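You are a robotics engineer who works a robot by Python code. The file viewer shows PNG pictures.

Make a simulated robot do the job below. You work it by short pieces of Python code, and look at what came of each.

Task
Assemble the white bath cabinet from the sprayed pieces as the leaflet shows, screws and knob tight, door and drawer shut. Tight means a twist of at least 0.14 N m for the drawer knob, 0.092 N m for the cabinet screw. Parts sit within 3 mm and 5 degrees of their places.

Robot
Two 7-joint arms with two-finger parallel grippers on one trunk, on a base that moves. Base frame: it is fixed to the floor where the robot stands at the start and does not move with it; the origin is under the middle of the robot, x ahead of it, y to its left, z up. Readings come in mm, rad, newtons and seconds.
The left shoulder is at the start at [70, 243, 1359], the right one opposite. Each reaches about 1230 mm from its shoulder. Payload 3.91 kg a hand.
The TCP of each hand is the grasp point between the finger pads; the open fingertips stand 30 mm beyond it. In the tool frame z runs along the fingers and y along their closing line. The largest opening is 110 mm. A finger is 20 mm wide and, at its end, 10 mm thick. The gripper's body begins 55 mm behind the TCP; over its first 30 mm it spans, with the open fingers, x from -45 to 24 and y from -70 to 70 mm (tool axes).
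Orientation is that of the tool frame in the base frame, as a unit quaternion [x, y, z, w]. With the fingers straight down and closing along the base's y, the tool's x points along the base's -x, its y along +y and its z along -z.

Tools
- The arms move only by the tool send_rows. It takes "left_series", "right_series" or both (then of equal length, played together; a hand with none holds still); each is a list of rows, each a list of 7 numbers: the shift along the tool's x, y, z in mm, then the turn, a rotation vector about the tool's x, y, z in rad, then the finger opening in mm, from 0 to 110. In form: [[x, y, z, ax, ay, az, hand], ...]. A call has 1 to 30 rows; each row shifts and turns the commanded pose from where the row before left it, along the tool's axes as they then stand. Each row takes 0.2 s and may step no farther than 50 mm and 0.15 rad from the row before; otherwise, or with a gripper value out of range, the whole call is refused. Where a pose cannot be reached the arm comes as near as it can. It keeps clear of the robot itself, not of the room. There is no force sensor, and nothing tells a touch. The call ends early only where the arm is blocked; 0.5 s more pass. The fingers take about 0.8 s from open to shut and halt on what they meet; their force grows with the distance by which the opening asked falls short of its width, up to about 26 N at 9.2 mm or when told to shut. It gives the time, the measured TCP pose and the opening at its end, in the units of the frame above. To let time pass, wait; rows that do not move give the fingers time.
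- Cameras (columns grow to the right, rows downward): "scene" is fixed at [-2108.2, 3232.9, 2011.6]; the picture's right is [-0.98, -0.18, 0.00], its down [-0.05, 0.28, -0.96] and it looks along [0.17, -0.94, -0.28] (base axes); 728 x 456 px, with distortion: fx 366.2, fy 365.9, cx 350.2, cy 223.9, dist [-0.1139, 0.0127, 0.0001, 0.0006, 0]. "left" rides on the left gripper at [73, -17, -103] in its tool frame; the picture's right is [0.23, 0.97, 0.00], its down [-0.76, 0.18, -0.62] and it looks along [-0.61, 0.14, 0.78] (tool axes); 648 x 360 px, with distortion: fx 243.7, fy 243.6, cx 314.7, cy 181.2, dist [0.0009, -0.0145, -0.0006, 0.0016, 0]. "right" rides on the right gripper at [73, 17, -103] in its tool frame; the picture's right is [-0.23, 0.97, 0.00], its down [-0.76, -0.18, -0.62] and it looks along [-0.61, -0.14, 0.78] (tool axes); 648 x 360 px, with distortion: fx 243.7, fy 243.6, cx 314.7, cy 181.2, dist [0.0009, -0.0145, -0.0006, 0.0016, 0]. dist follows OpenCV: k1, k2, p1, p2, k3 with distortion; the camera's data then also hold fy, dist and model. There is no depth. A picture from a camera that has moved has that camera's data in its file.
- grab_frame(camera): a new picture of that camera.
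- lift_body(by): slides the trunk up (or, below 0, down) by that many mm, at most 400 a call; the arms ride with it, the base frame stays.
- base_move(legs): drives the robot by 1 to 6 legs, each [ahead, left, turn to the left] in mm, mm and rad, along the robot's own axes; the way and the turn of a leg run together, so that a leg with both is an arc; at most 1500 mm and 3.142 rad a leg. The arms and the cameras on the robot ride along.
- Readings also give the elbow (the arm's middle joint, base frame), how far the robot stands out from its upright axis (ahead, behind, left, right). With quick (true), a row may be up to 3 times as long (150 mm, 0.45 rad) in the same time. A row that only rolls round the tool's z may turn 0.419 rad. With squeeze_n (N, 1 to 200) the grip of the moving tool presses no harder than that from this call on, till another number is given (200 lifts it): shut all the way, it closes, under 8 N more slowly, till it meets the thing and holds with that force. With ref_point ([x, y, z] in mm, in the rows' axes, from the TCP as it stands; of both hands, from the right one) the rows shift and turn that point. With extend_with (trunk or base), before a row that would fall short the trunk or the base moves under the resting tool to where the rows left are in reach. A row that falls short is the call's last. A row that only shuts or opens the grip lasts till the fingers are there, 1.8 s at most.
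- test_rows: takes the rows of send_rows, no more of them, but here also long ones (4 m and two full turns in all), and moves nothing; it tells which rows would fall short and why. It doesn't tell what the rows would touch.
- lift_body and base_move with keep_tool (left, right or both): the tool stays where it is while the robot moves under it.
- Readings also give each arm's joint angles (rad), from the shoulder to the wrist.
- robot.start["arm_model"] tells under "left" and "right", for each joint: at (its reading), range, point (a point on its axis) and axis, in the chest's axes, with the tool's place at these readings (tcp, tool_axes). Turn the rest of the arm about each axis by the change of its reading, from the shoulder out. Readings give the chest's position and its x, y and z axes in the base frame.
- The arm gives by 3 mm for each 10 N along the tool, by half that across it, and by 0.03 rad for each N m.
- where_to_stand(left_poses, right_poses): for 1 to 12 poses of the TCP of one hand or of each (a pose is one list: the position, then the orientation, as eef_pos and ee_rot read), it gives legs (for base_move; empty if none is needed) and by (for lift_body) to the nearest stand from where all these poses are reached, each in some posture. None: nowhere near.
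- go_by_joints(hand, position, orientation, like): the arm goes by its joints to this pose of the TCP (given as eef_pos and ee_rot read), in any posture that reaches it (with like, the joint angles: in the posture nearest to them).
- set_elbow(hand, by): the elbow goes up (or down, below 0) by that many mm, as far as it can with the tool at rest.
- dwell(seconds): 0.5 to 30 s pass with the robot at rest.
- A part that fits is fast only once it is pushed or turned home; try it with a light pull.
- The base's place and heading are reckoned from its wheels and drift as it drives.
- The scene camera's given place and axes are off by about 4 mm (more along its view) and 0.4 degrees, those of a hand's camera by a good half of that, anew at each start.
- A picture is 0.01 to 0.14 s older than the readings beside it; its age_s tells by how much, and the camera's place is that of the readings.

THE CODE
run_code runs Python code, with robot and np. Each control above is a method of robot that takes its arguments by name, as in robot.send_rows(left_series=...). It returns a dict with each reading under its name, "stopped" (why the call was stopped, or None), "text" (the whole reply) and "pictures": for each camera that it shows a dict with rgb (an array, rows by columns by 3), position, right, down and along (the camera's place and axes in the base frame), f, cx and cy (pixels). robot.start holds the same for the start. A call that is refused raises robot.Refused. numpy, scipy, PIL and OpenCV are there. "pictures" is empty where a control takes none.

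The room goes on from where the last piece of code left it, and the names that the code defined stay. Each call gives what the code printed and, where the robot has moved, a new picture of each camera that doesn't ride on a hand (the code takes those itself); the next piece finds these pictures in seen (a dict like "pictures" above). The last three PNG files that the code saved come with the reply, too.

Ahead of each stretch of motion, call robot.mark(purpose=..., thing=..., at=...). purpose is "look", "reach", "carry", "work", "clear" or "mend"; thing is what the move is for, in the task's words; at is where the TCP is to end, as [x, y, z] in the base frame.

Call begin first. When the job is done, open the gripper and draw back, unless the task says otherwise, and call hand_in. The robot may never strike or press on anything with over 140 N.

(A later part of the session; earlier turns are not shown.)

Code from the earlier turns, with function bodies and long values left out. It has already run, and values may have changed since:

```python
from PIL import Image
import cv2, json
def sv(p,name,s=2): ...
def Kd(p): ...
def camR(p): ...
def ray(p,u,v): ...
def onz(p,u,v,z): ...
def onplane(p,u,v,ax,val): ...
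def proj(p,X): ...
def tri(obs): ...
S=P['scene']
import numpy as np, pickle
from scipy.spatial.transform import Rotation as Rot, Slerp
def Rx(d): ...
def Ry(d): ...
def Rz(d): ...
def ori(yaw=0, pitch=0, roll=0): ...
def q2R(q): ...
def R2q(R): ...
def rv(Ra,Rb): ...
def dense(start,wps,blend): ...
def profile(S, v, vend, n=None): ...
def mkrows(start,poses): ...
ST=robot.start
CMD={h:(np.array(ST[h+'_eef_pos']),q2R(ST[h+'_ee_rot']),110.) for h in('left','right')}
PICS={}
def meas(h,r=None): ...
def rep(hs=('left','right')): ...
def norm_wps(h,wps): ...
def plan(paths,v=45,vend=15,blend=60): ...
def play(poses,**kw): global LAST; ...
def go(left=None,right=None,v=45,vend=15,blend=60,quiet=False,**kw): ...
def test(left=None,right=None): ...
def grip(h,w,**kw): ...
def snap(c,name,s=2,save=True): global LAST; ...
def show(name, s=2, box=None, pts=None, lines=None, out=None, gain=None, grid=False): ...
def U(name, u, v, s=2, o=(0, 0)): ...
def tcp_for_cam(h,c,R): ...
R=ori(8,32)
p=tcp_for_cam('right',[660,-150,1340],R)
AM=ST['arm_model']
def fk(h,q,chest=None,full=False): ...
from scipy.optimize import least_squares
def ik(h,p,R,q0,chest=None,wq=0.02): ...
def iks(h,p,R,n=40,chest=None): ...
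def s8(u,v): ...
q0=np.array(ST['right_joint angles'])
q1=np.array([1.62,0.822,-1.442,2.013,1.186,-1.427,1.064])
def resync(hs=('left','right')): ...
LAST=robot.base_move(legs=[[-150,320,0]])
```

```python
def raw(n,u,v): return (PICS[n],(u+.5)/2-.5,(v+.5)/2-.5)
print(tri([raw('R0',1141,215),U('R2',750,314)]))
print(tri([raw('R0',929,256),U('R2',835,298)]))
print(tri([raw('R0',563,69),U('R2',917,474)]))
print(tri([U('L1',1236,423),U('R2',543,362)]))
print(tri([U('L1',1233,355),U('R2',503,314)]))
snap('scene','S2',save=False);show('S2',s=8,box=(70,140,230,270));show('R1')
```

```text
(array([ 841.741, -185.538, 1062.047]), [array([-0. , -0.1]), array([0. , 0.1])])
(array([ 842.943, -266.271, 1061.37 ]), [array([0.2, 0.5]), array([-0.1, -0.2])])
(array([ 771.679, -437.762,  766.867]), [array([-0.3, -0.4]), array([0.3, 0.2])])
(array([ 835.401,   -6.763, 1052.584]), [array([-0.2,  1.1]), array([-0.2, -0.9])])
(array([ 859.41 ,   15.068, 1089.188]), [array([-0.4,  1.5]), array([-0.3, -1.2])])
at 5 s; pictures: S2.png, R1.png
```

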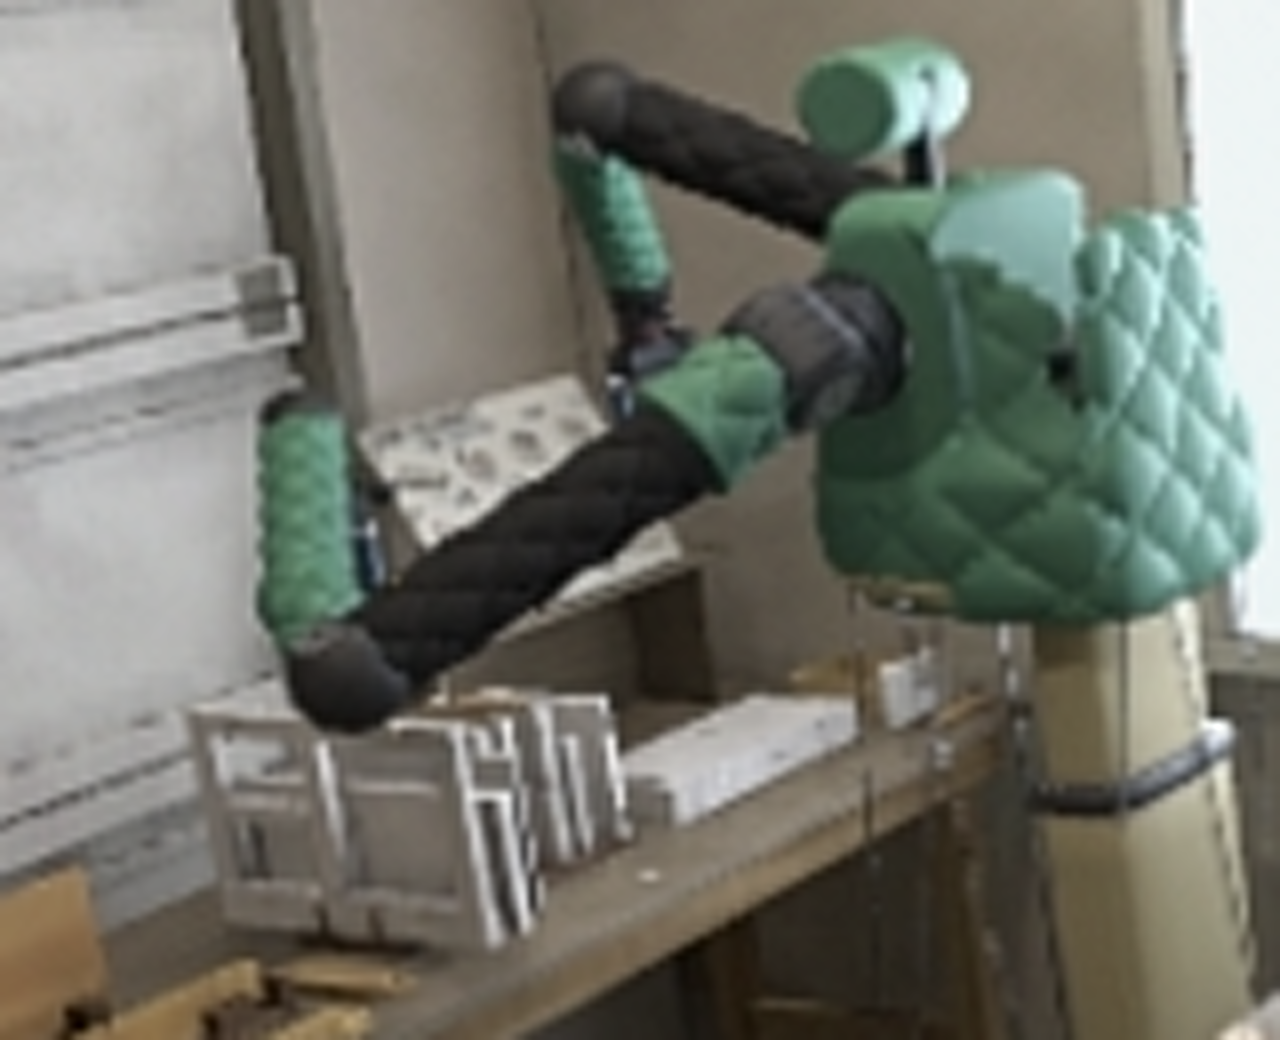

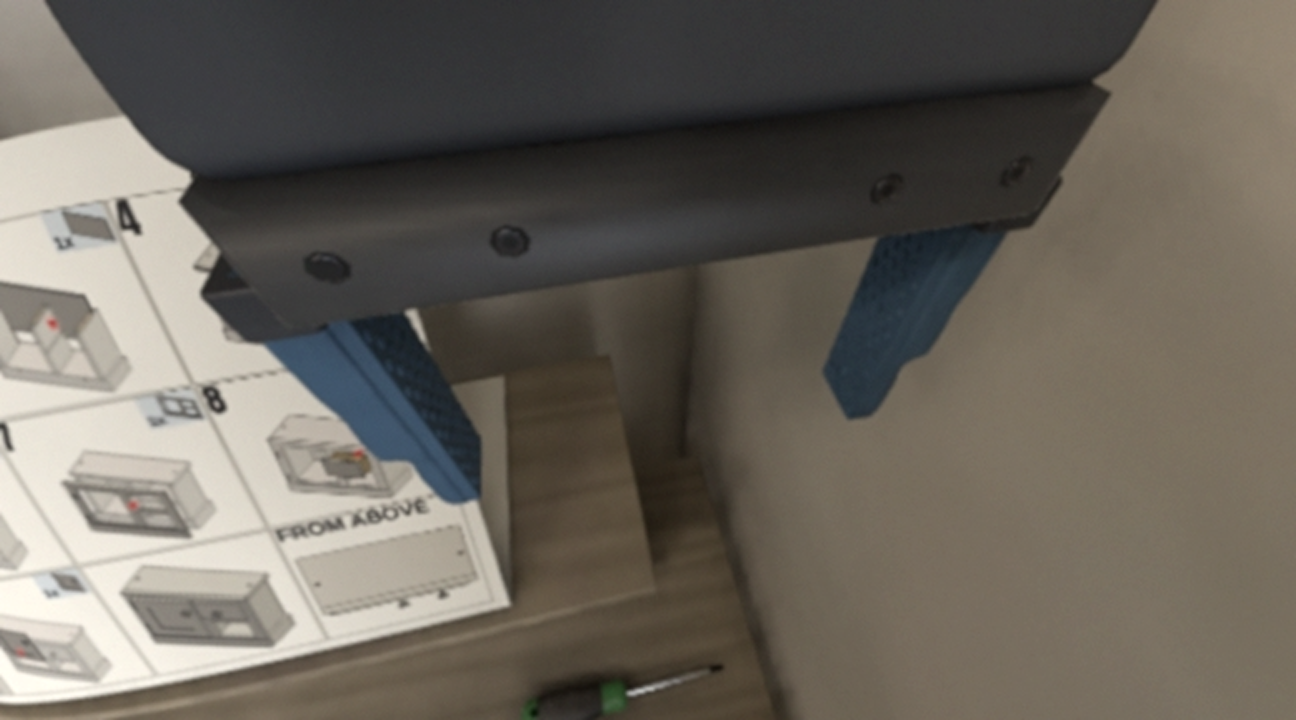

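```python
R=ori(10,32); p=np.array([640,-80,1400.])
sol=iks('right',p,R,40)
for mg,q,e in sol[:8]: print(round(mg,2),q,e.round())
q,e=ik('right',p,R,np.array([1.5,0.75,-1.3,1.9,1.1,-1.3,1.0])); print(q,e,fk('right',q,full=True)[2][3])
robot.mark(purpose='look',thing='leaflet',at=p.tolist())
try:
    LAST=robot.go_by_joints(hand='right',position=p.tolist(),orientation=R2q(R),like=q.tolist()); print(LAST['text']); CMD['right']=(p,R,110.); rep()
    snap('right','R3')
except robot.Refused as ex: print(ex)
```

```text
0.57 [ 1.208  1.123 -0.956  1.943  1.226 -1.419  0.561] [ 172. -398. 1405.]
0.57 [ 1.532  1.182 -1.362  1.943  1.309 -1.271  0.608] [ 159. -410. 1477.]
0.57 [ 1.665  1.188 -1.523  1.943  1.338 -1.219  0.622] [ 155. -411. 1502.]
0.51 [ 2.015  1.165 -1.951  1.943 -1.728  1.076 -2.488] [ 147. -407. 1571.]
0.5 [ 1.877  1.182 -1.781  1.943 -1.759  1.135 -2.5  ] [ 150. -410. 1543.]
0.42 [ 1.217  1.126 -0.967  1.943 -1.913  1.414 -2.579] [ 172. -399. 1408.]
0.3 [ 0.856  0.894 -0.428  1.943  1.033 -1.705  0.427] [ 207. -336. 1274.]
0.27 [ 0.842  0.874 -0.401  1.943 -2.124  1.725 -2.727] [ 210. -329. 1265.]
[ 1.471  1.176 -1.287  1.943  1.296 -1.297  0.601] 0.010380802411408298 [ 161.118 -408.907 1464.292]
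it found no way there; nothing moved
at 5 s; pictures: scene
```

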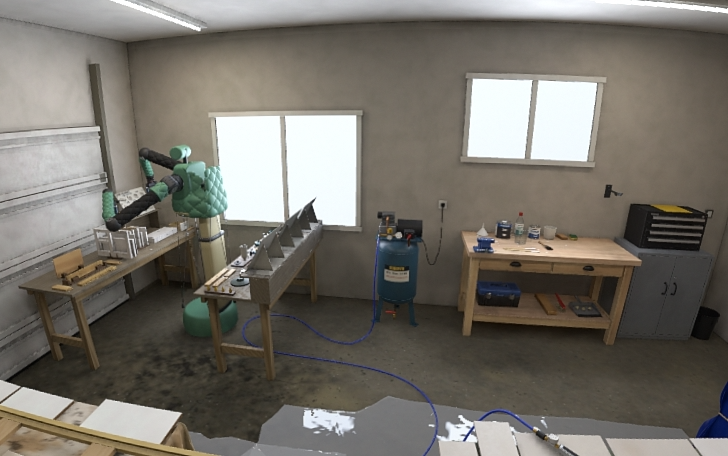

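```python
from scipy.optimize import minimize
R=ori(10,34); p=np.array([790,-95,1330.])
q1,e=ik('right',p,R,np.array([0.9,0.7,-0.5,1.7,1.0,-1.6,0.4])); print(q1,e,fk('right',q1,full=True)[2][3])
q1b,e=ik('right',p,R,np.array([0.9,0.7,-0.5,1.7,-2.1,1.6,-2.7])); print(q1b,e)
q0=np.array(LAST['right_joint angles']); rg=np.array(AM['right']['range'])
def pathinfo(qa,qb,n=9):
    A=[fk('right',qa+(qb-qa)*t,full=True) for t in np.linspace(0,1,n)]
    T=np.array([a[0] for a in A]); E=np.array([a[2][3] for a in A]); Wr=np.array([a[2][5] for a in A])
    d=T[-1]-T[0]; s=np.clip((T-T[0])@d/(d@d),0,1); dev=np.linalg.norm(T-T[0]-s[:,None]*d,axis=1)
    return T,E,Wr,dev
def cost(x,qe):
    qs=[q0]+list(x.reshape(-1,7))+[qe];c=0
    for a,b in zip(qs[:-1],qs[1:]):
        T,E,Wr,dev=pathinfo(a,b,7)
        dl=(T-[905,0,1147])@np.array([-.82,0,.57])
        c+=np.sum(np.maximum(dev-130,0)**2)+np.sum(np.maximum(T[:,0]-900,0)**2)+np.sum(np.maximum(-300-T[:,1],0)**2)+np.sum(np.maximum(T[:,1]-300,0)**2)+np.sum(np.maximum(170-dl,0)**2)+np.sum(np.maximum(min(T[0,2],T[-1,2])-25-T[:,2],0)**2)+np.sum(np.maximum(-370-E[:,1],0)**2)+np.sum(np.maximum(1230-T[:,2],0)**2)
        c+=np.linalg.norm(np.diff(T,axis=0),axis=1).sum()*.5+50*np.sum((a-b)**2)
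    return c
bd=[(a+.15,b-.15) for a,b in rg]
best=[]
for qe in (q1,q1b):
  for s in range(2):
    x0=(q0+qe)/2; x0[3]=1.0; x0[1]=0.1; x0+=np.random.default_rng(s).normal(size=7)*.2
    r=minimize(cost,x0,args=(qe,),bounds=bd,method='L-BFGS-B',options=dict(maxiter=60)); print(r.fun,r.x); best.append((r.fun,r.x,qe))
best.sort(key=lambda x:x[0]); _,qm,qe=best[0]
for a,b in((q0,qm),(qm,qe)):
    T,E,Wr,dev=pathinfo(a,b); print(np.c_[T,E,Wr,dev].round())
```

```text
[ 0.936  0.745 -0.538  1.574  0.9   -1.504  0.237] 0.003702548139072163 [ 270.211 -276.528 1260.309]
[ 0.944  0.754 -0.555  1.574 -2.231  1.495 -2.897] 0.004214840739448565
2080.950812207604 [ 1.837 -0.251  0.927  0.904  0.944  1.115  1.197]
2080.950809637324 [ 1.837 -0.251  0.927  0.904  0.944  1.115  1.197]
2029.9055920952926 [ 1.685 -0.128  1.453  0.696 -0.504  1.857 -0.368]
2029.9055920979076 [ 1.685 -0.128  1.453  0.696 -0.504  1.857 -0.368]
[[ 638.  -69. 1271.  370.  270. 1715.  636.  -69. 1461.    0.]
 [ 652. -127. 1307.  387.  249. 1697.  676. -106. 1495.   43.]
 [ 661. -185. 1353.  402.  228. 1678.  712. -137. 1530.   82.]
 [ 666. -237. 1409.  416.  207. 1658.  744. -159. 1564.  114.]
 [ 672. -277. 1474.  428.  187. 1636.  775. -172. 1595.  132.]
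 [ 681. -298. 1545.  439.  166. 1614.  805. -175. 1620.  131.]
 [ 696. -297. 1613.  447.  147. 1591.  834. -168. 1635.  108.]
 [ 719. -271. 1672.  454.  127. 1568.  863. -152. 1639.   63.]
 [ 749. -223. 1710.  459.  108. 1544.  892. -129. 1628.    0.]]
[[ 749. -223. 1710.  459.  108. 1544.  892. -129. 1628.    0.]
 [ 703. -273. 1765.  462.   50. 1503.  837. -256. 1632.   88.]
 [ 681. -272. 1808.  457.   -5. 1461.  775. -339. 1656.  128.]
 [ 689. -238. 1820.  444.  -57. 1420.  722. -373. 1690.  125.]
 [ 720. -190. 1791.  422. -106. 1381.  690. -363. 1718.   92.]
 [ 761. -145. 1720.  394. -153. 1345.  680. -317. 1722.   78.]
 [ 794. -112. 1612.  359. -198. 1312.  686. -249. 1687.   80.]
 [ 807.  -96. 1478.  317. -240. 1285.  694. -177. 1608.   56.]
 [ 790.  -95. 1330.  269. -280. 1264.  685. -113. 1487.    0.]]
at 5 s; pictures: none, as the robot has not moved
```

```python
qm=np.array([ 1.837,-0.251,0.927,0.904,0.944,1.115,1.197]);qe=q1
for a,b in((q0,qm),(qm,qe)):
    T,E,Wr,dev=pathinfo(a,b); print(np.c_[T,E,Wr,dev].round())
print(fk('right',qm))
# with three legs
x0=np.r_[[1.9,-0.25,1.8,1.1,1.0,0.9,1.6],[1.3,0.1,0.5,1.0,0.9,-0.3,0.9]]
r=minimize(cost,x0,args=(qe,),bounds=bd*2,method='L-BFGS-B',options=dict(maxiter=80)); print(r.fun,r.x)
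qs=[q0]+list(r.x.reshape(-1,7))+[qe]
for a,b in zip(qs[:-1],qs[1:]):
    T,E,Wr,dev=pathinfo(a,b,5); print(np.c_[T,E,Wr,dev].round())
```

```text
[[ 638.  -69. 1271.  370.  270. 1715.  636.  -69. 1461.    0.]
 [ 677. -149. 1346.  380.  255. 1706.  661. -121. 1533.   65.]
 [ 704. -215. 1432.  389.  242. 1698.  678. -157. 1611.  112.]
 [ 722. -264. 1525.  397.  229. 1689.  689. -177. 1691.  140.]
 [ 734. -293. 1621.  404.  217. 1680.  698. -178. 1768.  148.]
 [ 744. -301. 1715.  411.  207. 1671.  708. -161. 1837.  136.]
 [ 754. -288. 1801.  417.  197. 1661.  719. -127. 1895.  106.]
 [ 766. -256. 1874.  423.  189. 1650.  735.  -79. 1936.   59.]
 [ 784. -208. 1931.  428.  181. 1639.  756.  -22. 1959.    0.]]
[[ 784. -208. 1931.  428.  181. 1639.  756.  -22. 1959.    0.]
 [ 762. -292. 1973.  451.  119. 1587.  739. -109. 1928.   97.]
 [ 750. -316. 2011.  461.   57. 1532.  717. -167. 1899.  139.]
 [ 762. -286. 2023.  458.   -4. 1474.  699. -195. 1869.  123.]
 [ 799. -222. 1985.  442.  -63. 1418.  691. -198. 1831.   58.]
 [ 846. -151. 1884.  414. -121. 1366.  691. -184. 1778.   77.]
 [ 875.  -97. 1723.  375. -176. 1321.  697. -160. 1704.  114.]
 [ 861.  -77. 1527.  326. -228. 1285.  698. -134. 1606.   91.]
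 [ 790.  -95. 1330.  270. -277. 1260.  685. -113. 1487.    0.]]
(array([ 783.524, -207.52 , 1931.341]), array([[-0.513, -0.846,  0.145],
       [-0.199, -0.047, -0.979],
       [ 0.835, -0.531, -0.144]]))
1035.9165350740204 [ 1.455 -0.251  1.251  0.953  0.941  0.912  1.565  0.824 -0.223  0.56   1.47   0.894 -0.403  0.859]
[[ 638.  -69. 1271.  370.  270. 1715.  636.  -69. 1461.    0.]
 [ 698. -194. 1315.  408.  243. 1650.  690. -142. 1497.   62.]
 [ 755. -277. 1372.  435.  218. 1579.  743. -173. 1531.   90.]
 [ 819. -304. 1420.  450.  196. 1505.  802. -158. 1540.   71.]
 [ 894. -273. 1429.  452.  176. 1428.  863. -100. 1502.    0.]]
[[ 894. -273. 1429.  452.  176. 1428.  863. -100. 1502.    0.]
 [ 892. -303. 1438.  440.  175. 1351.  829. -124. 1449.   31.]
 [ 896. -278. 1454.  415.  174. 1276.  794. -125. 1410.   26.]
 [ 901. -202. 1455.  380.  175. 1205.  758. -103. 1379.   28.]
 [ 892.  -87. 1428.  334.  176. 1139.  722.  -61. 1349.    0.]]
[[ 892.  -87. 1428.  334.  176. 1139.  722.  -61. 1349.    0.]
 [ 890.  -39. 1524.  352.   55. 1149.  718.  -87. 1459.  107.]
 [ 876.    3. 1519.  348.  -64. 1174.  709.  -86. 1520.  129.]
 [ 849.   -9. 1439.  320. -176. 1212.  699.  -87. 1527.   87.]
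 [ 790.  -95. 1330.  270. -277. 1260.  685. -113. 1487.    0.]]
at 5 s; pictures: none, as the robot has not moved
```

```python
robot.mark(purpose='look',thing='leaflet',at=p.tolist())
for q in qs[1:]:
    a,B=fk('right',q)
    try:
        LAST=robot.go_by_joints(hand='right',position=a.tolist(),orientation=R2q(B),like=q.tolist()); CMD['right']=(a,B,110.); rep(['right'])
        if LAST['stopped']: print(LAST['text']);break
        if np.abs(np.array(LAST['right_joint angles'])-q).max()>.4: print('other posture');break
    except robot.Refused as ex: print(ex);break
snap('right','R3')
```

```text
right pos [ 895.2 -272.1 1427.5] err [ 1.4  0.6 -1.4] rot err deg [ 0.21 -0.06  0.01] w 109.8 j [1.499, -0.286, 1.344, 1.018, 0.867, 0.852, 1.56] elb [446.0, 194.5, 1446.9]
t 8.3 stopped None trunk [-923.0, 17.0] base [-148.2, 322.1, -0.005]
it found no way there; nothing moved
at 8 s; pictures: scene, R3.png
```

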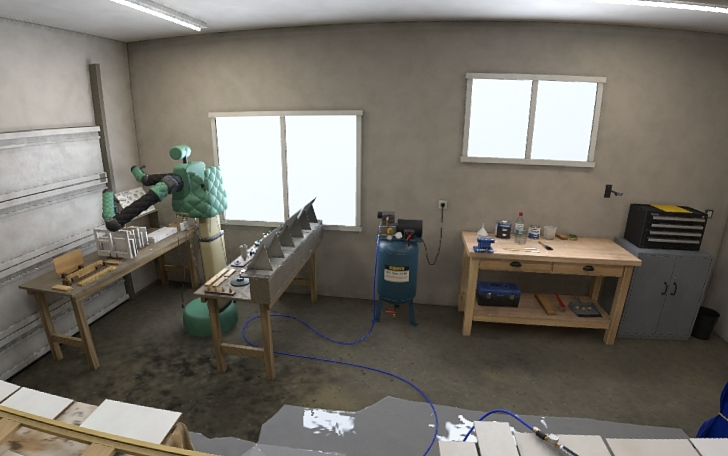

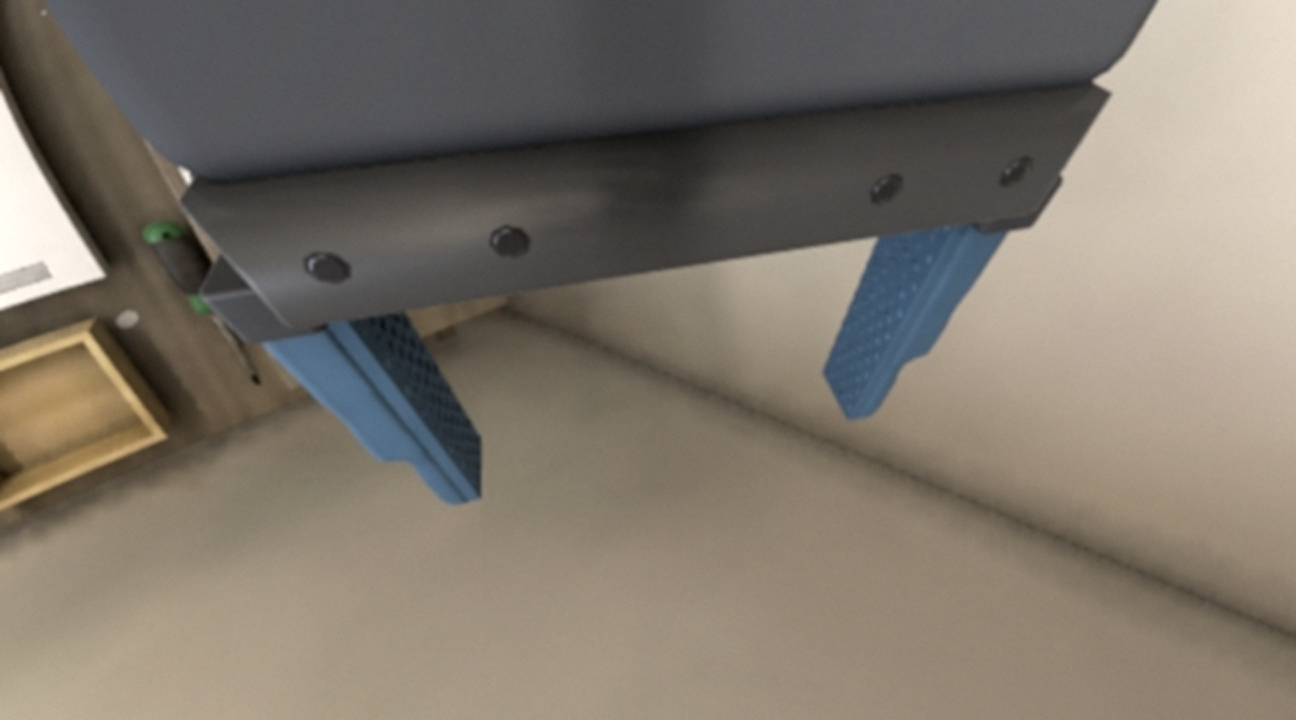

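```python
q0=np.array(LAST['right_joint angles'])
bd2=list(bd); bd2[1]=(0.05,2.4)
x0=np.array([1.1,0.1,0.4,1.2,0.9,-0.3,0.9])
r=minimize(cost,x0,args=(qe,),bounds=bd2,method='L-BFGS-B',options=dict(maxiter=80)); print(r.fun,r.x)
qs=[q0]+list(r.x.reshape(-1,7))+[qe]
for a,b in zip(qs[:-1],qs[1:]):
    T,E,Wr,dev=pathinfo(a,b,7); print(np.c_[T,E,Wr,dev].round())
```

```text
1163.5404534589434 [1.507 0.05  0.088 1.005 1.745 0.158 0.898]
[[ 882. -276. 1436.  453.  193. 1448.  851. -104. 1510.    0.]
 [ 896. -303. 1562.  459.  166. 1455.  840. -125. 1599.   72.]
 [ 901. -302. 1687.  463.  140. 1462.  825. -128. 1680.  116.]
 [ 901. -273. 1801.  465.  115. 1469.  810. -115. 1750.  130.]
 [ 899. -219. 1897.  467.   91. 1474.  798.  -87. 1804.  114.]
 [ 898. -143. 1966.  467.   68. 1477.  790.  -50. 1841.   69.]
 [ 900.  -55. 2005.  466.   45. 1480.  788.   -6. 1859.    0.]]
[[ 900.  -55. 2005.  466.   45. 1480.  788.   -6. 1859.    0.]
 [ 893.  -40. 1963.  457.  -13. 1429.  779.  -50. 1811.   18.]
 [ 897.  -13. 1880.  438.  -70. 1382.  767.  -80. 1758.   52.]
 [ 902.    5. 1759.  408. -126. 1339.  754.  -98. 1700.   85.]
 [ 893.   -1. 1612.  370. -179. 1304.  738. -108. 1635.   94.]
 [ 858.  -37. 1462.  324. -230. 1277.  717. -112. 1564.   67.]
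 [ 793.  -95. 1328.  273. -276. 1259.  689. -114. 1486.    0.]]
at 8 s; pictures: none, as the robot has not moved
```

```python
LAST=robot.set_elbow(hand='right',by=-230); print(LAST['text'])
q0=np.array(LAST['right_joint angles'])
for qe_ in (q1,q1b):
    T,E,Wr,dev=pathinfo(q0,qe_,7); print(np.c_[T,E,Wr,dev].round())
```

```text
t: 10.6
left_eef_pos: [523.2, 658.0, 1217.4]
left_ee_rot: [0.001, 1.0, -0.002, -0.001]
left_width: 109.9
left_joint angles: [0.719, 0.934, -0.63, 2.07, 1.225, -1.943, 0.838]
left_elbow: [169.0, 986.4, 1243.5]
right_eef_pos: [896.2, -273.1, 1428.0]
right_ee_rot: [-0.458, 0.695, -0.508, -0.22]
right_width: 109.8
right_joint angles: [1.121, 0.106, 0.199, 1.016, 1.988, 1.436, 1.471]
right_elbow: [421.0, 11.4, 1276.8]
right hand out of reach, approached as far as the arm can: row 1
trunk travel left (down, up): [-923.0, 17.0]
robot x, y, heading: [-148.2, 322.1, -0.005]
stands out: [1110.0, 270.0, 765.0, 624.0]
chest position: [-133.4, 321.8, 1478.1]
chest axes: [[0.9999, -0.003, -0.0104], [0.003, 1.0, -0.0007], [0.0104, 0.0007, 0.9999]]
[[ 882. -276. 1436.  422.    9. 1277.  850. -103. 1510.    0.]
 [ 896. -300. 1575.  408.  -43. 1266.  821. -131. 1534.  142.]
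 [ 906. -237. 1670.  389.  -94. 1258.  793. -143. 1549.  238.]
 [ 913. -132. 1673.  365. -143. 1253.  766. -144. 1552.  278.]
 [ 906.  -53. 1584.  337. -191. 1251.  741. -137. 1543.  250.]
 [ 869.  -42. 1449.  306. -236. 1253.  715. -127. 1521.  146.]
 [ 791.  -97. 1329.  271. -278. 1259.  687. -116. 1487.    0.]]
[[ 882. -276. 1436.  422.    9. 1277.  850. -103. 1510.    0.]
 [ 769. -302. 1598.  408.  -44. 1267.  821. -131. 1535.  198.]
 [ 690. -193. 1703.  389.  -95. 1260.  793. -143. 1551.  337.]
 [ 676.  -38. 1685.  365. -145. 1255.  766. -143. 1555.  371.]
 [ 714.   51. 1560.  337. -194. 1254.  741. -136. 1545.  285.]
 [ 764.   21. 1412.  305. -239. 1257.  715. -126. 1522.  147.]
 [ 791.  -97. 1329.  270. -282. 1264.  687. -116. 1486.    0.]]
at 11 s; pictures: scene
```

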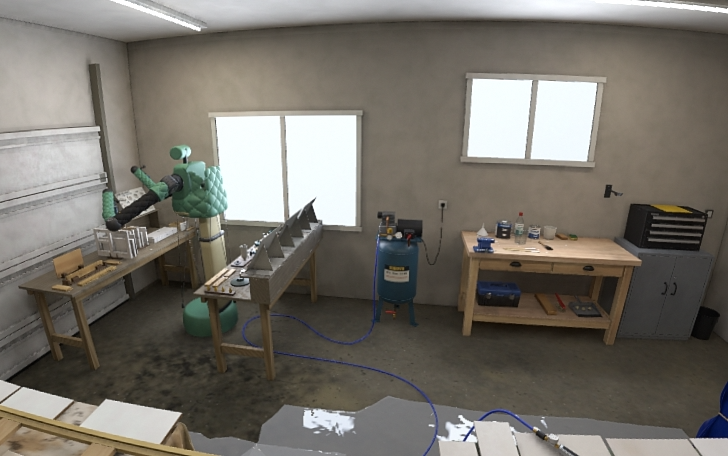

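```python
x0=(q0+qe)/2
r=minimize(cost,x0,args=(qe,),bounds=bd2,method='L-BFGS-B',options=dict(maxiter=80)); print(r.fun,r.x)
qs=[q0]+list(r.x.reshape(-1,7))+[qe]
ok=True
for a,b in zip(qs[:-1],qs[1:]):
    T,E,Wr,dev=pathinfo(a,b,7); print(np.c_[T,E,Wr,dev].round())
    if T[:,0].max()>930 or T[:,1].min()<-340 or T[:,2].min()<1300 or E[:,1].min()<-380 or T[:,2].max()>1720: ok=False
if ok:
  for q in qs[1:]:
    a,B=fk('right',q)
    try:
        LAST=robot.go_by_joints(hand='right',position=a.tolist(),orientation=R2q(B),like=q.tolist()); CMD['right']=(a,B,110.); rep(['right'])
        if LAST['stopped']: print(LAST['text']);break
        if np.abs(np.array(LAST['right_joint angles'])-q).max()>.4: print('other posture');break
    except robot.Refused as ex: print(ex);break
  snap('right','R4')
```

```text
587.4822907653925 [ 0.663  0.325 -0.011  1.421  1.391  0.046  0.852]
[[ 882. -276. 1436.  422.    9. 1277.  850. -103. 1510.    0.]
 [ 883. -299. 1451.  403.   -9. 1241.  832. -117. 1474.   27.]
 [ 885. -300. 1466.  381.  -27. 1207.  813. -127. 1440.   39.]
 [ 887. -282. 1475.  356.  -45. 1175.  791. -132. 1406.   39.]
 [ 888. -246. 1470.  329.  -62. 1146.  768. -135. 1374.   40.]
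 [ 887. -198. 1449.  299.  -80. 1119.  744. -134. 1343.   29.]
 [ 880. -145. 1409.  267.  -97. 1096.  717. -129. 1312.    0.]]
[[ 880. -145. 1409.  267.  -97. 1096.  717. -129. 1312.    0.]
 [ 888.  -86. 1431.  276. -130. 1121.  718. -125. 1355.   63.]
 [ 885.  -42. 1428.  282. -162. 1148.  716. -120. 1393.  102.]
 [ 874.  -21. 1407.  284. -192. 1175.  711. -116. 1425.  113.]
 [ 855.  -24. 1378.  283. -222. 1203.  704. -114. 1451.   97.]
 [ 828.  -52. 1349.  279. -251. 1231.  696. -113. 1471.   58.]
 [ 791.  -97. 1329.  271. -278. 1259.  687. -116. 1487.    0.]]
it found no way there; nothing moved
at 11 s; pictures: scene, R4.png
```

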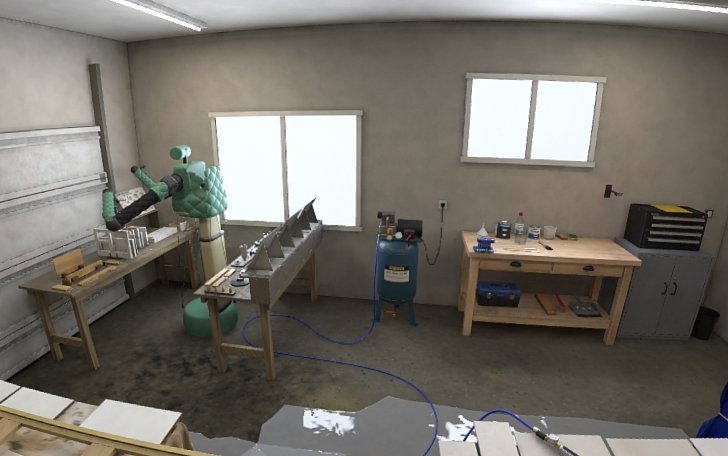

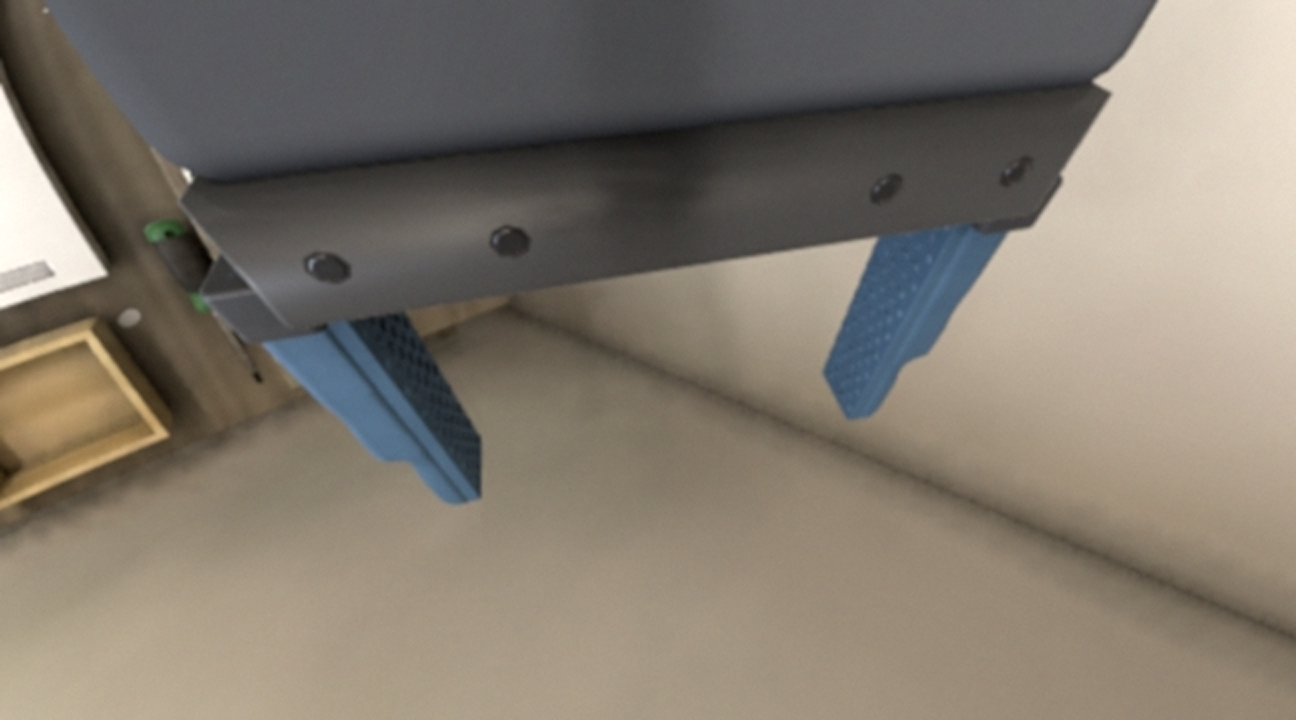

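```python
R=ori(10,34); p=np.array([790,-95,1330.])
r=test(right=[(p,R)])
print(r.keys())
print(CMD['right'], meas('right'))
```

```text
every row is in reach
dict_keys(['stopped', 'text', 'every row is in reach', 'pictures'])
(array([ 893.792, -272.68 , 1428.932]), array([[-0.485, -0.86 ,  0.161],
       [-0.413,  0.062, -0.908],
       [ 0.771, -0.507, -0.385]]), 110.0) (array([ 896.2, -273.1, 1428. ]), array([[-0.483, -0.861,  0.16 ],
       [-0.413,  0.064, -0.908],
       [ 0.772, -0.505, -0.387]]), 109.8)
at 11 s; pictures: scene
```

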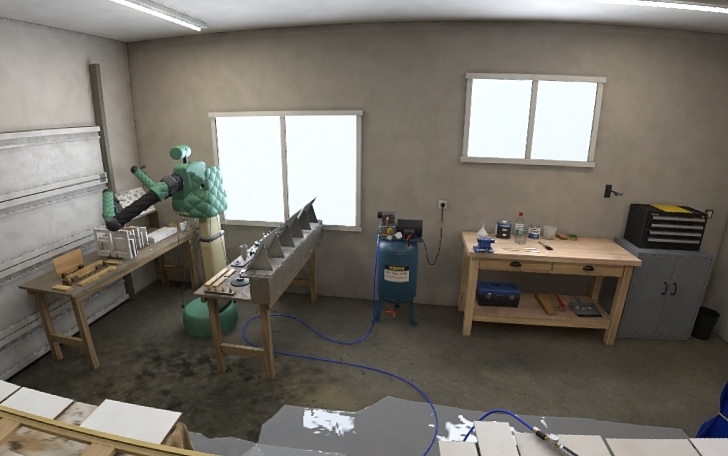

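```python
resync(['right'])
wps=[]
for a,b in zip(qs[:-1],qs[1:]):
    for t in np.linspace(0,1,7)[1:]:
        wps.append(fk('right',a+(b-a)*t))
wps[-1]=(p,R)
r=test(right=wps)
if 'every row' in r['text']:
    go(right=wps,v=48,vend=25); snap('right','R4')
```

```text
every row is in reach
right pos [ 786.3  -93.9 1330.6] err [-3.7  1.1  0.6] rot err deg [-0.16 -0.23  0.02] w 109.8 j [2.234, 0.805, -2.545, 1.627, 1.698, -0.576, 0.543] elb [247.8, -295.4, 1696.2]
t 19.6 stopped None trunk [-923.0, 17.0] base [-148.2, 322.1, -0.005]
at 20 s; pictures: scene, R4.png
```

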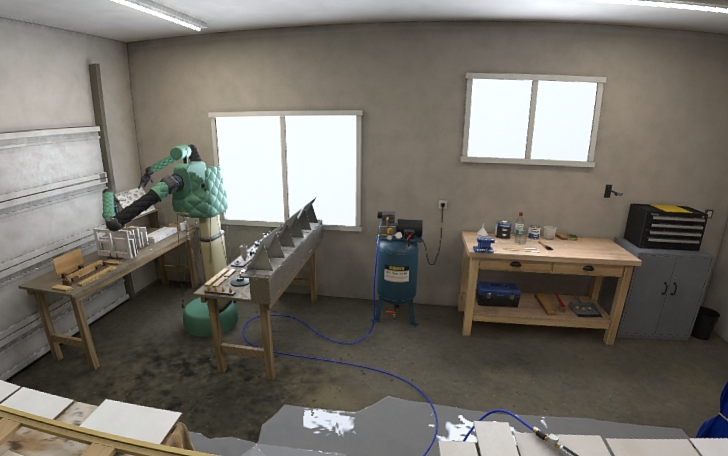

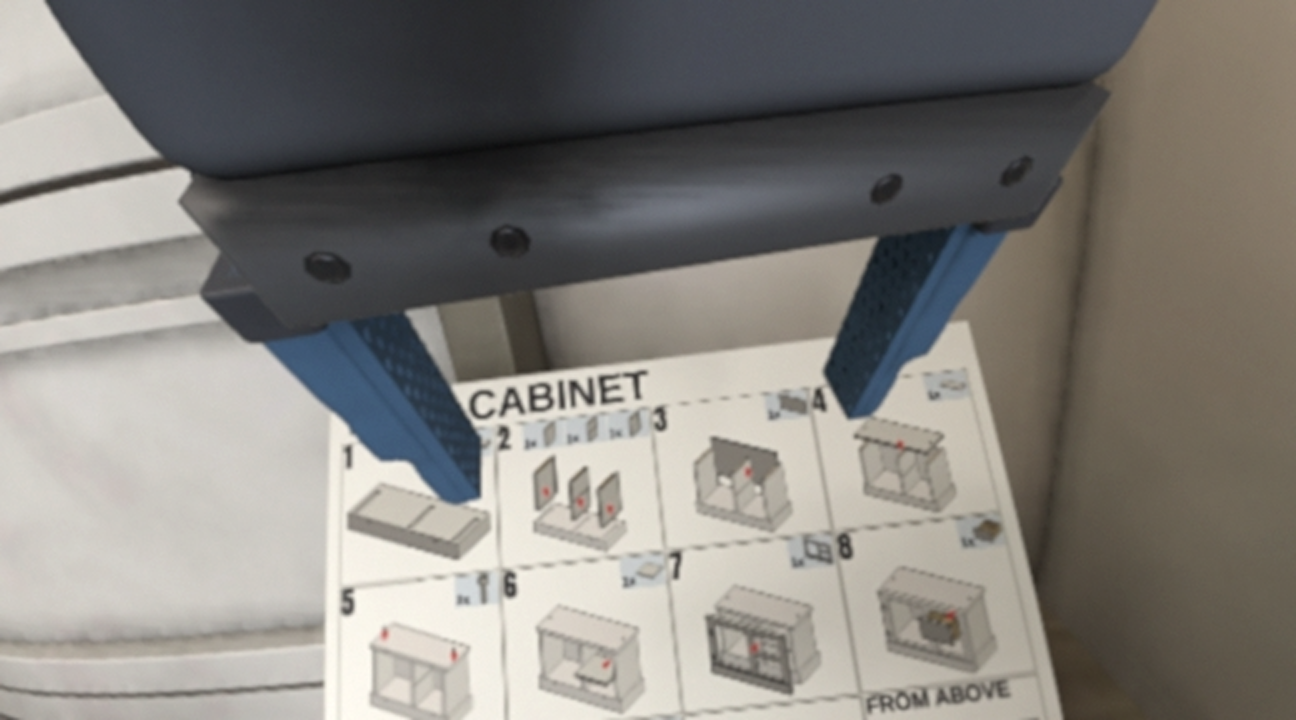

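```python
a=tri([U('R4',818,402),U('R1',129,218)]); b=tri([U('R4',845,547),U('R1',216,400)]); c=tri([U('R4',755,649),U('R1',133,505)]); print(a,b,c)
LO=np.array([841.7,-185.5,1062.]); d=a[0]-LO; sl=np.arctan2(d[2],d[0]); print(np.degrees(sl))
LU=np.array([0,-1,0.]);LV=np.array([np.cos(sl),0,np.sin(sl)]);LN=np.cross(LU,LV); print(LN)
def rect(name,O,eu,ev,ur,vr,s,out=None,gain=None,grid=None):
    p=PICS[name]; us=np.arange(ur[0],ur[1],1/s); vs=np.arange(vr[1],vr[0],-1/s)
    X=np.array(O,float)+us[None,:,None]*np.array(eu,float)+vs[:,None,None]*np.array(ev,float)
    Xc=(X-p['position'])@camR(p); z=np.maximum(Xc[...,2],1e-3); x=Xc[...,0]/z;y=Xc[...,1]/z; r2=x*x+y*y; k=p['dist']
    f=1+k[0]*r2+k[1]*r2*r2; xd=x*f+2*k[2]*x*y+k[3]*(r2+2*x*x); yd=y*f+k[2]*(r2+2*y*y)+2*k[3]*x*y
    u=p['f']*xd+p['cx'];v=p['fy']*yd+p['cy']; u[r2>3.4]=-10
    im=cv2.remap(p['rgb'],u.astype(np.float32),v.astype(np.float32),cv2.INTER_CUBIC)
    if gain is None: gain=min(2.5,245/max(np.percentile(im,99.5),1))
    im=np.clip(im*float(gain),0,255).astype(np.uint8)
    if grid:
        for uu in np.arange(np.ceil(ur[0]/grid)*grid,ur[1],grid):
            x=int(round((uu-ur[0])*s)); cv2.line(im,(x,0),(x,10),(255,255,0),1); cv2.putText(im,'%g'%uu,(x-14,22),0,.4,(255,0,0),1)
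            for vv in np.arange(np.ceil(vr[0]/grid)*grid,vr[1],grid): cv2.circle(im,(x,int(round((vr[1]-vv)*s))),1,(255,0,0),-1)
        for vv in np.arange(np.ceil(vr[0]/grid)*grid,vr[1],grid):
            y=int(round((vr[1]-vv)*s)); cv2.line(im,(0,y),(10,y),(255,255,0),1); cv2.putText(im,'%g'%vv,(12,y+4),0,.4,(255,0,0),1)
    if out: Image.fromarray(im).save(out)
    return im
_=rect('R4',LO,LU,LV,(-330,120),(-50,270),3,'a.png',grid=50)
```

```text
(array([ 946.58 , -181.616, 1243.574]), [array([0.1, 0.5]), array([-0.4, -0.7])]) (array([ 902.576, -181.794, 1168.711]), [array([0.1, 0.3]), array([-0.1, -0.3])]) (array([ 878.087, -120.918, 1127.078]), [array([0.2, 0.7]), array([-0.2, -0.6])])
59.98856552161388
[-0.866  0.     0.5  ]
at 20 s; pictures: a.png
```

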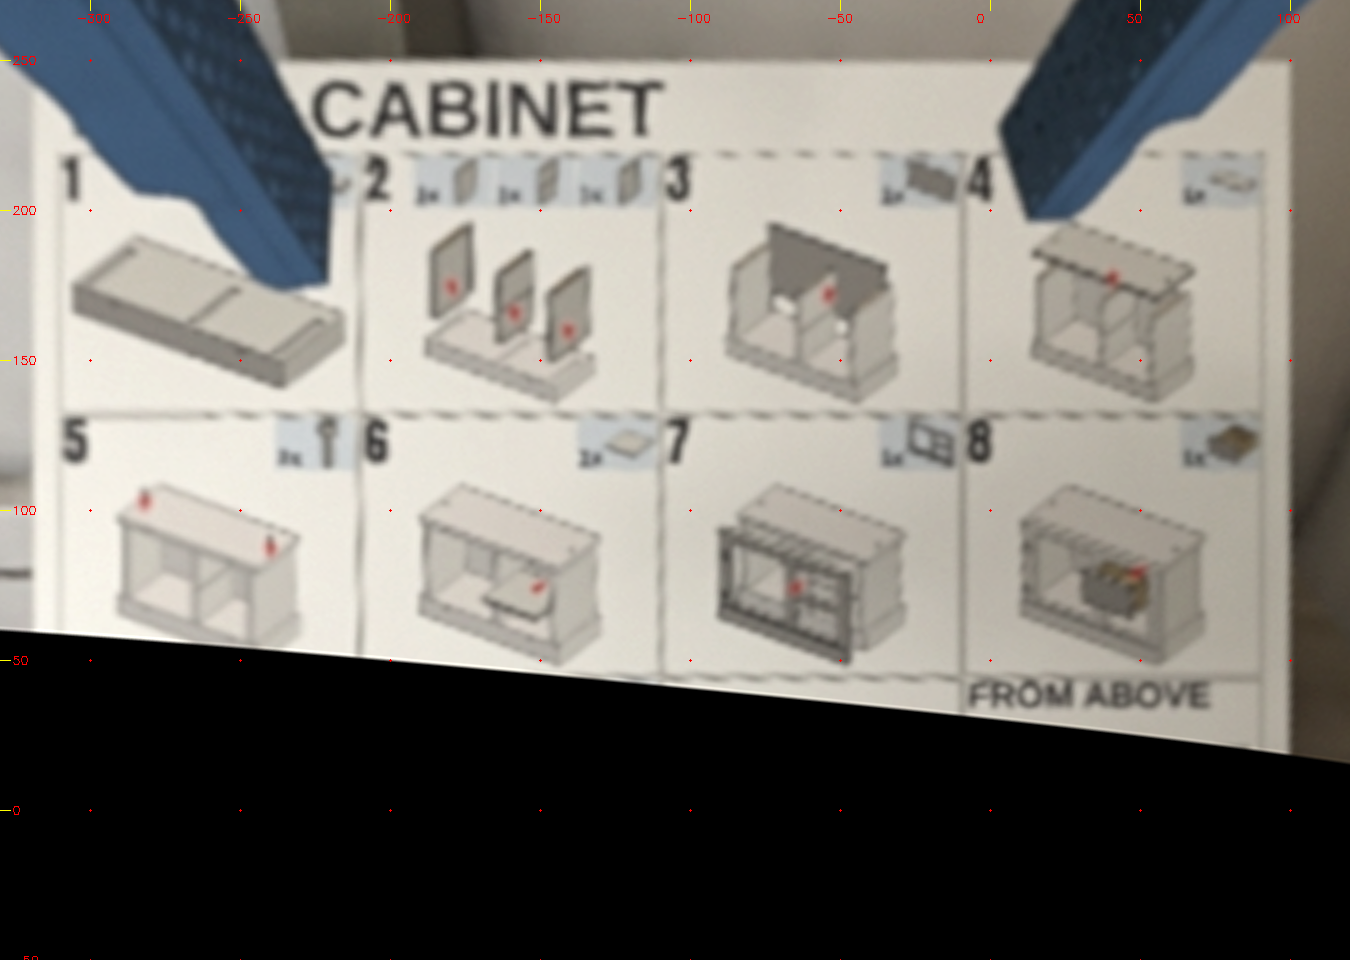

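```python
R=ori(0,36); c=LO+LU*(-165)+LV*32+LN*195; p=tcp_for_cam('right',c,R); print(p,(p+R@[-10,0,30]-LO)@LN)
robot.mark(purpose='look',thing='leaflet',at=p.tolist())
r=test(right=[(p,R)])
if 'every row' in r['text']:
    go(right=[(p,R)]); snap('right','R5'); _=rect('R5',LO,LU,LV,(-330,0),(-50,140),4,'a.png')
```

```text
[ 808.45   -37.5   1146.823] 39.74365215149519
every row is in reach
right pos [ 806.6  -35.5 1146.4] err [-1.9  2.  -0.4] rot err deg [ 0.14 -0.11 -0.07] w 109.8 j [1.744, 0.813, -2.159, 1.574, 1.063, -0.695, 1.107] elb [312.7, -296.4, 1525.9]
t 21.5 stopped None trunk [-923.0, 17.0] base [-148.2, 322.1, -0.005]
at 21 s; pictures: scene, R5.png, a.png
```

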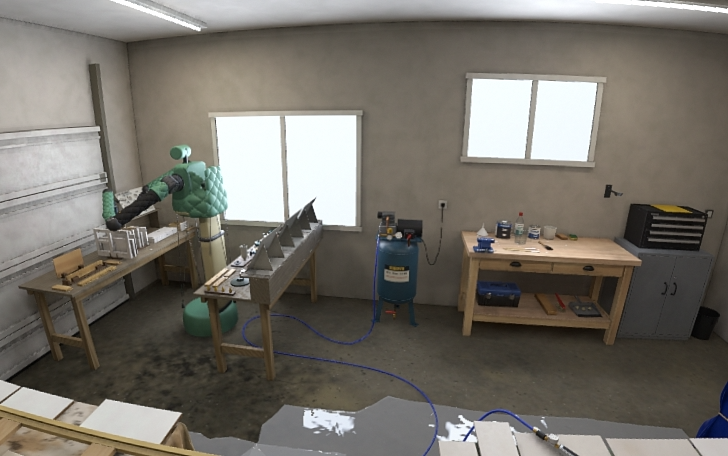

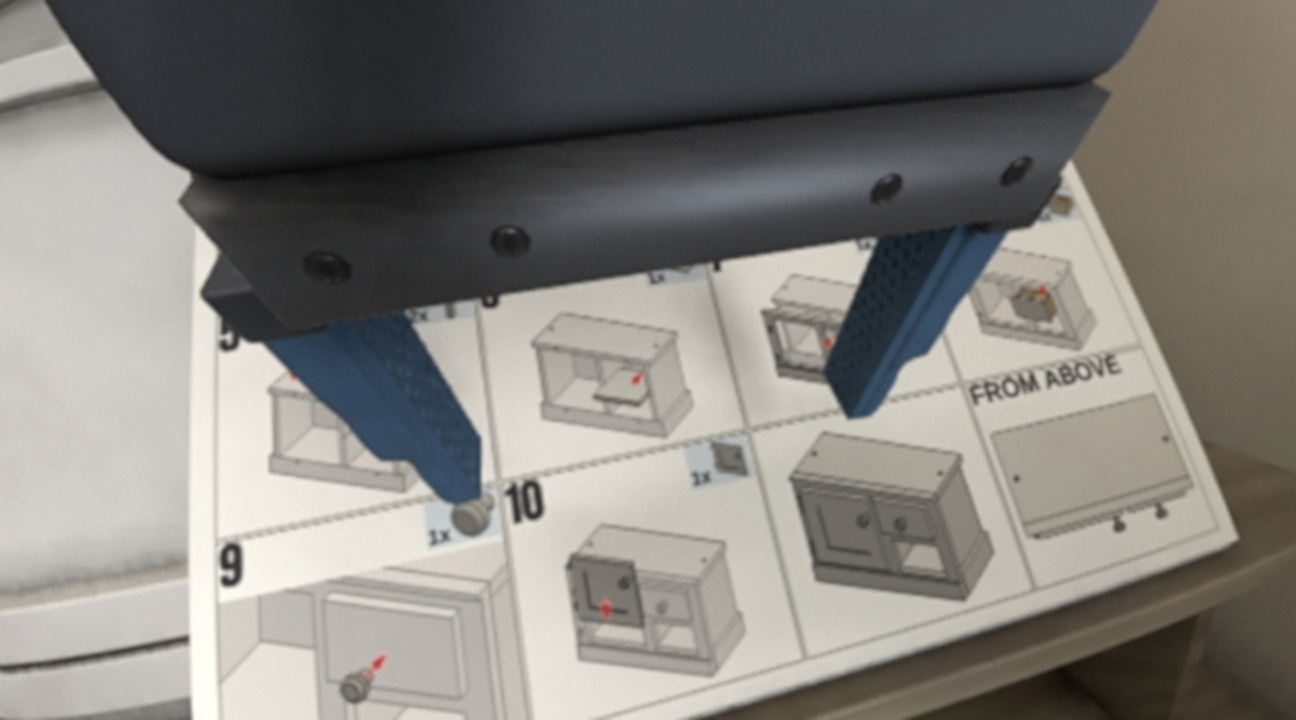

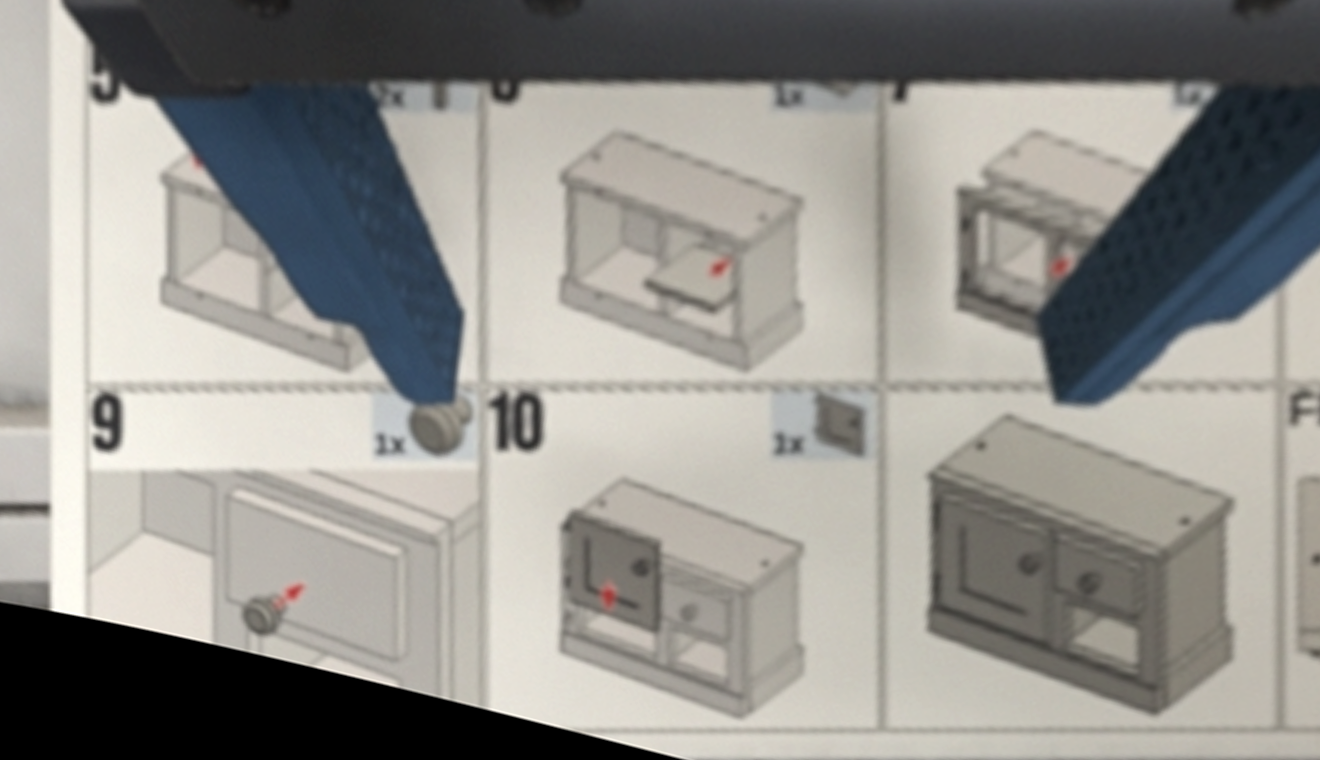

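```python
Rr=ori(13,-10); pr=tcp_for_cam('right',[450,-190,1140],Rr)
Rl=ori(-13,10); pl=tcp_for_cam('left',[350,380,1200],Rl); print(pr,pl)
robot.mark(purpose='look',thing='cabinet pieces, screws and knob',at=pr.tolist())
r=test(right=[(pr,Rr)],left=[(pl+[0,130,90],Rl),(pl,Rl)])
if 'every row' in r['text']:
    go(right=[(pr,Rr)],left=[(pl+[0,130,90],Rl),(pl,Rl)]); snap('right','R6'); snap('left','L6')
```

```text
[ 506.445 -194.416 1025.888] [ 441.3    376.369 1111.241]
Traceback (most recent call last):
  File "code20", line 5, in <module>
    r=test(right=[(pr,Rr)],left=[(pl+[0,130,90],Rl),(pl,Rl)])
  File "code4", line 84, in test
    r=robot.test_rows(**a); print(r['text']); return r
Refused: give rows for one hand, or as many for the one as for the other
at 21 s; pictures: none, as the robot has not moved
```

```python
def test(left=None,right=None,quiet=False):
    ok=True
    for h,w in (('left',left),('right',right)):
        if w:
            r=robot.test_rows(**{h+'_series':mkrows(CMD[h],norm_wps(h,w))})
            if 'every row' not in r['text']: ok=False; print(h,r['text'])
    return ok
def tgo(left=None,right=None,**kw):
    if test(left,right): return go(left,right,**kw)
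    print('NOT MOVED'); return False
if tgo(right=[(pr,Rr)],left=[(pl+[0,130,90],Rl),(pl,Rl)]):
    snap('right','R6'); snap('left','L6')
```

```text
left pos [ 442.2  374.4 1112.6] err [ 0.9 -2.   1.4] rot err deg [ 0.13  0.29 -0.02] w 109.9 j [0.801, 0.62, -1.101, 2.208, 0.878, -1.805, 1.086] elb [266.2, 845.7, 1171.8]
right pos [ 502.5 -194.  1027.3] err [-3.9  0.4  1.4] rot err deg [-0.   -0.07  0.03] w 109.8 j [1.628, 1.18, -2.149, 1.801, 1.531, -1.21, 0.384] elb [152.2, -412.2, 1466.5]
t 24.6 stopped None trunk [-923.0, 17.0] base [-148.2, 322.0, -0.005]
at 25 s; pictures: scene, R6.png, L6.png
```

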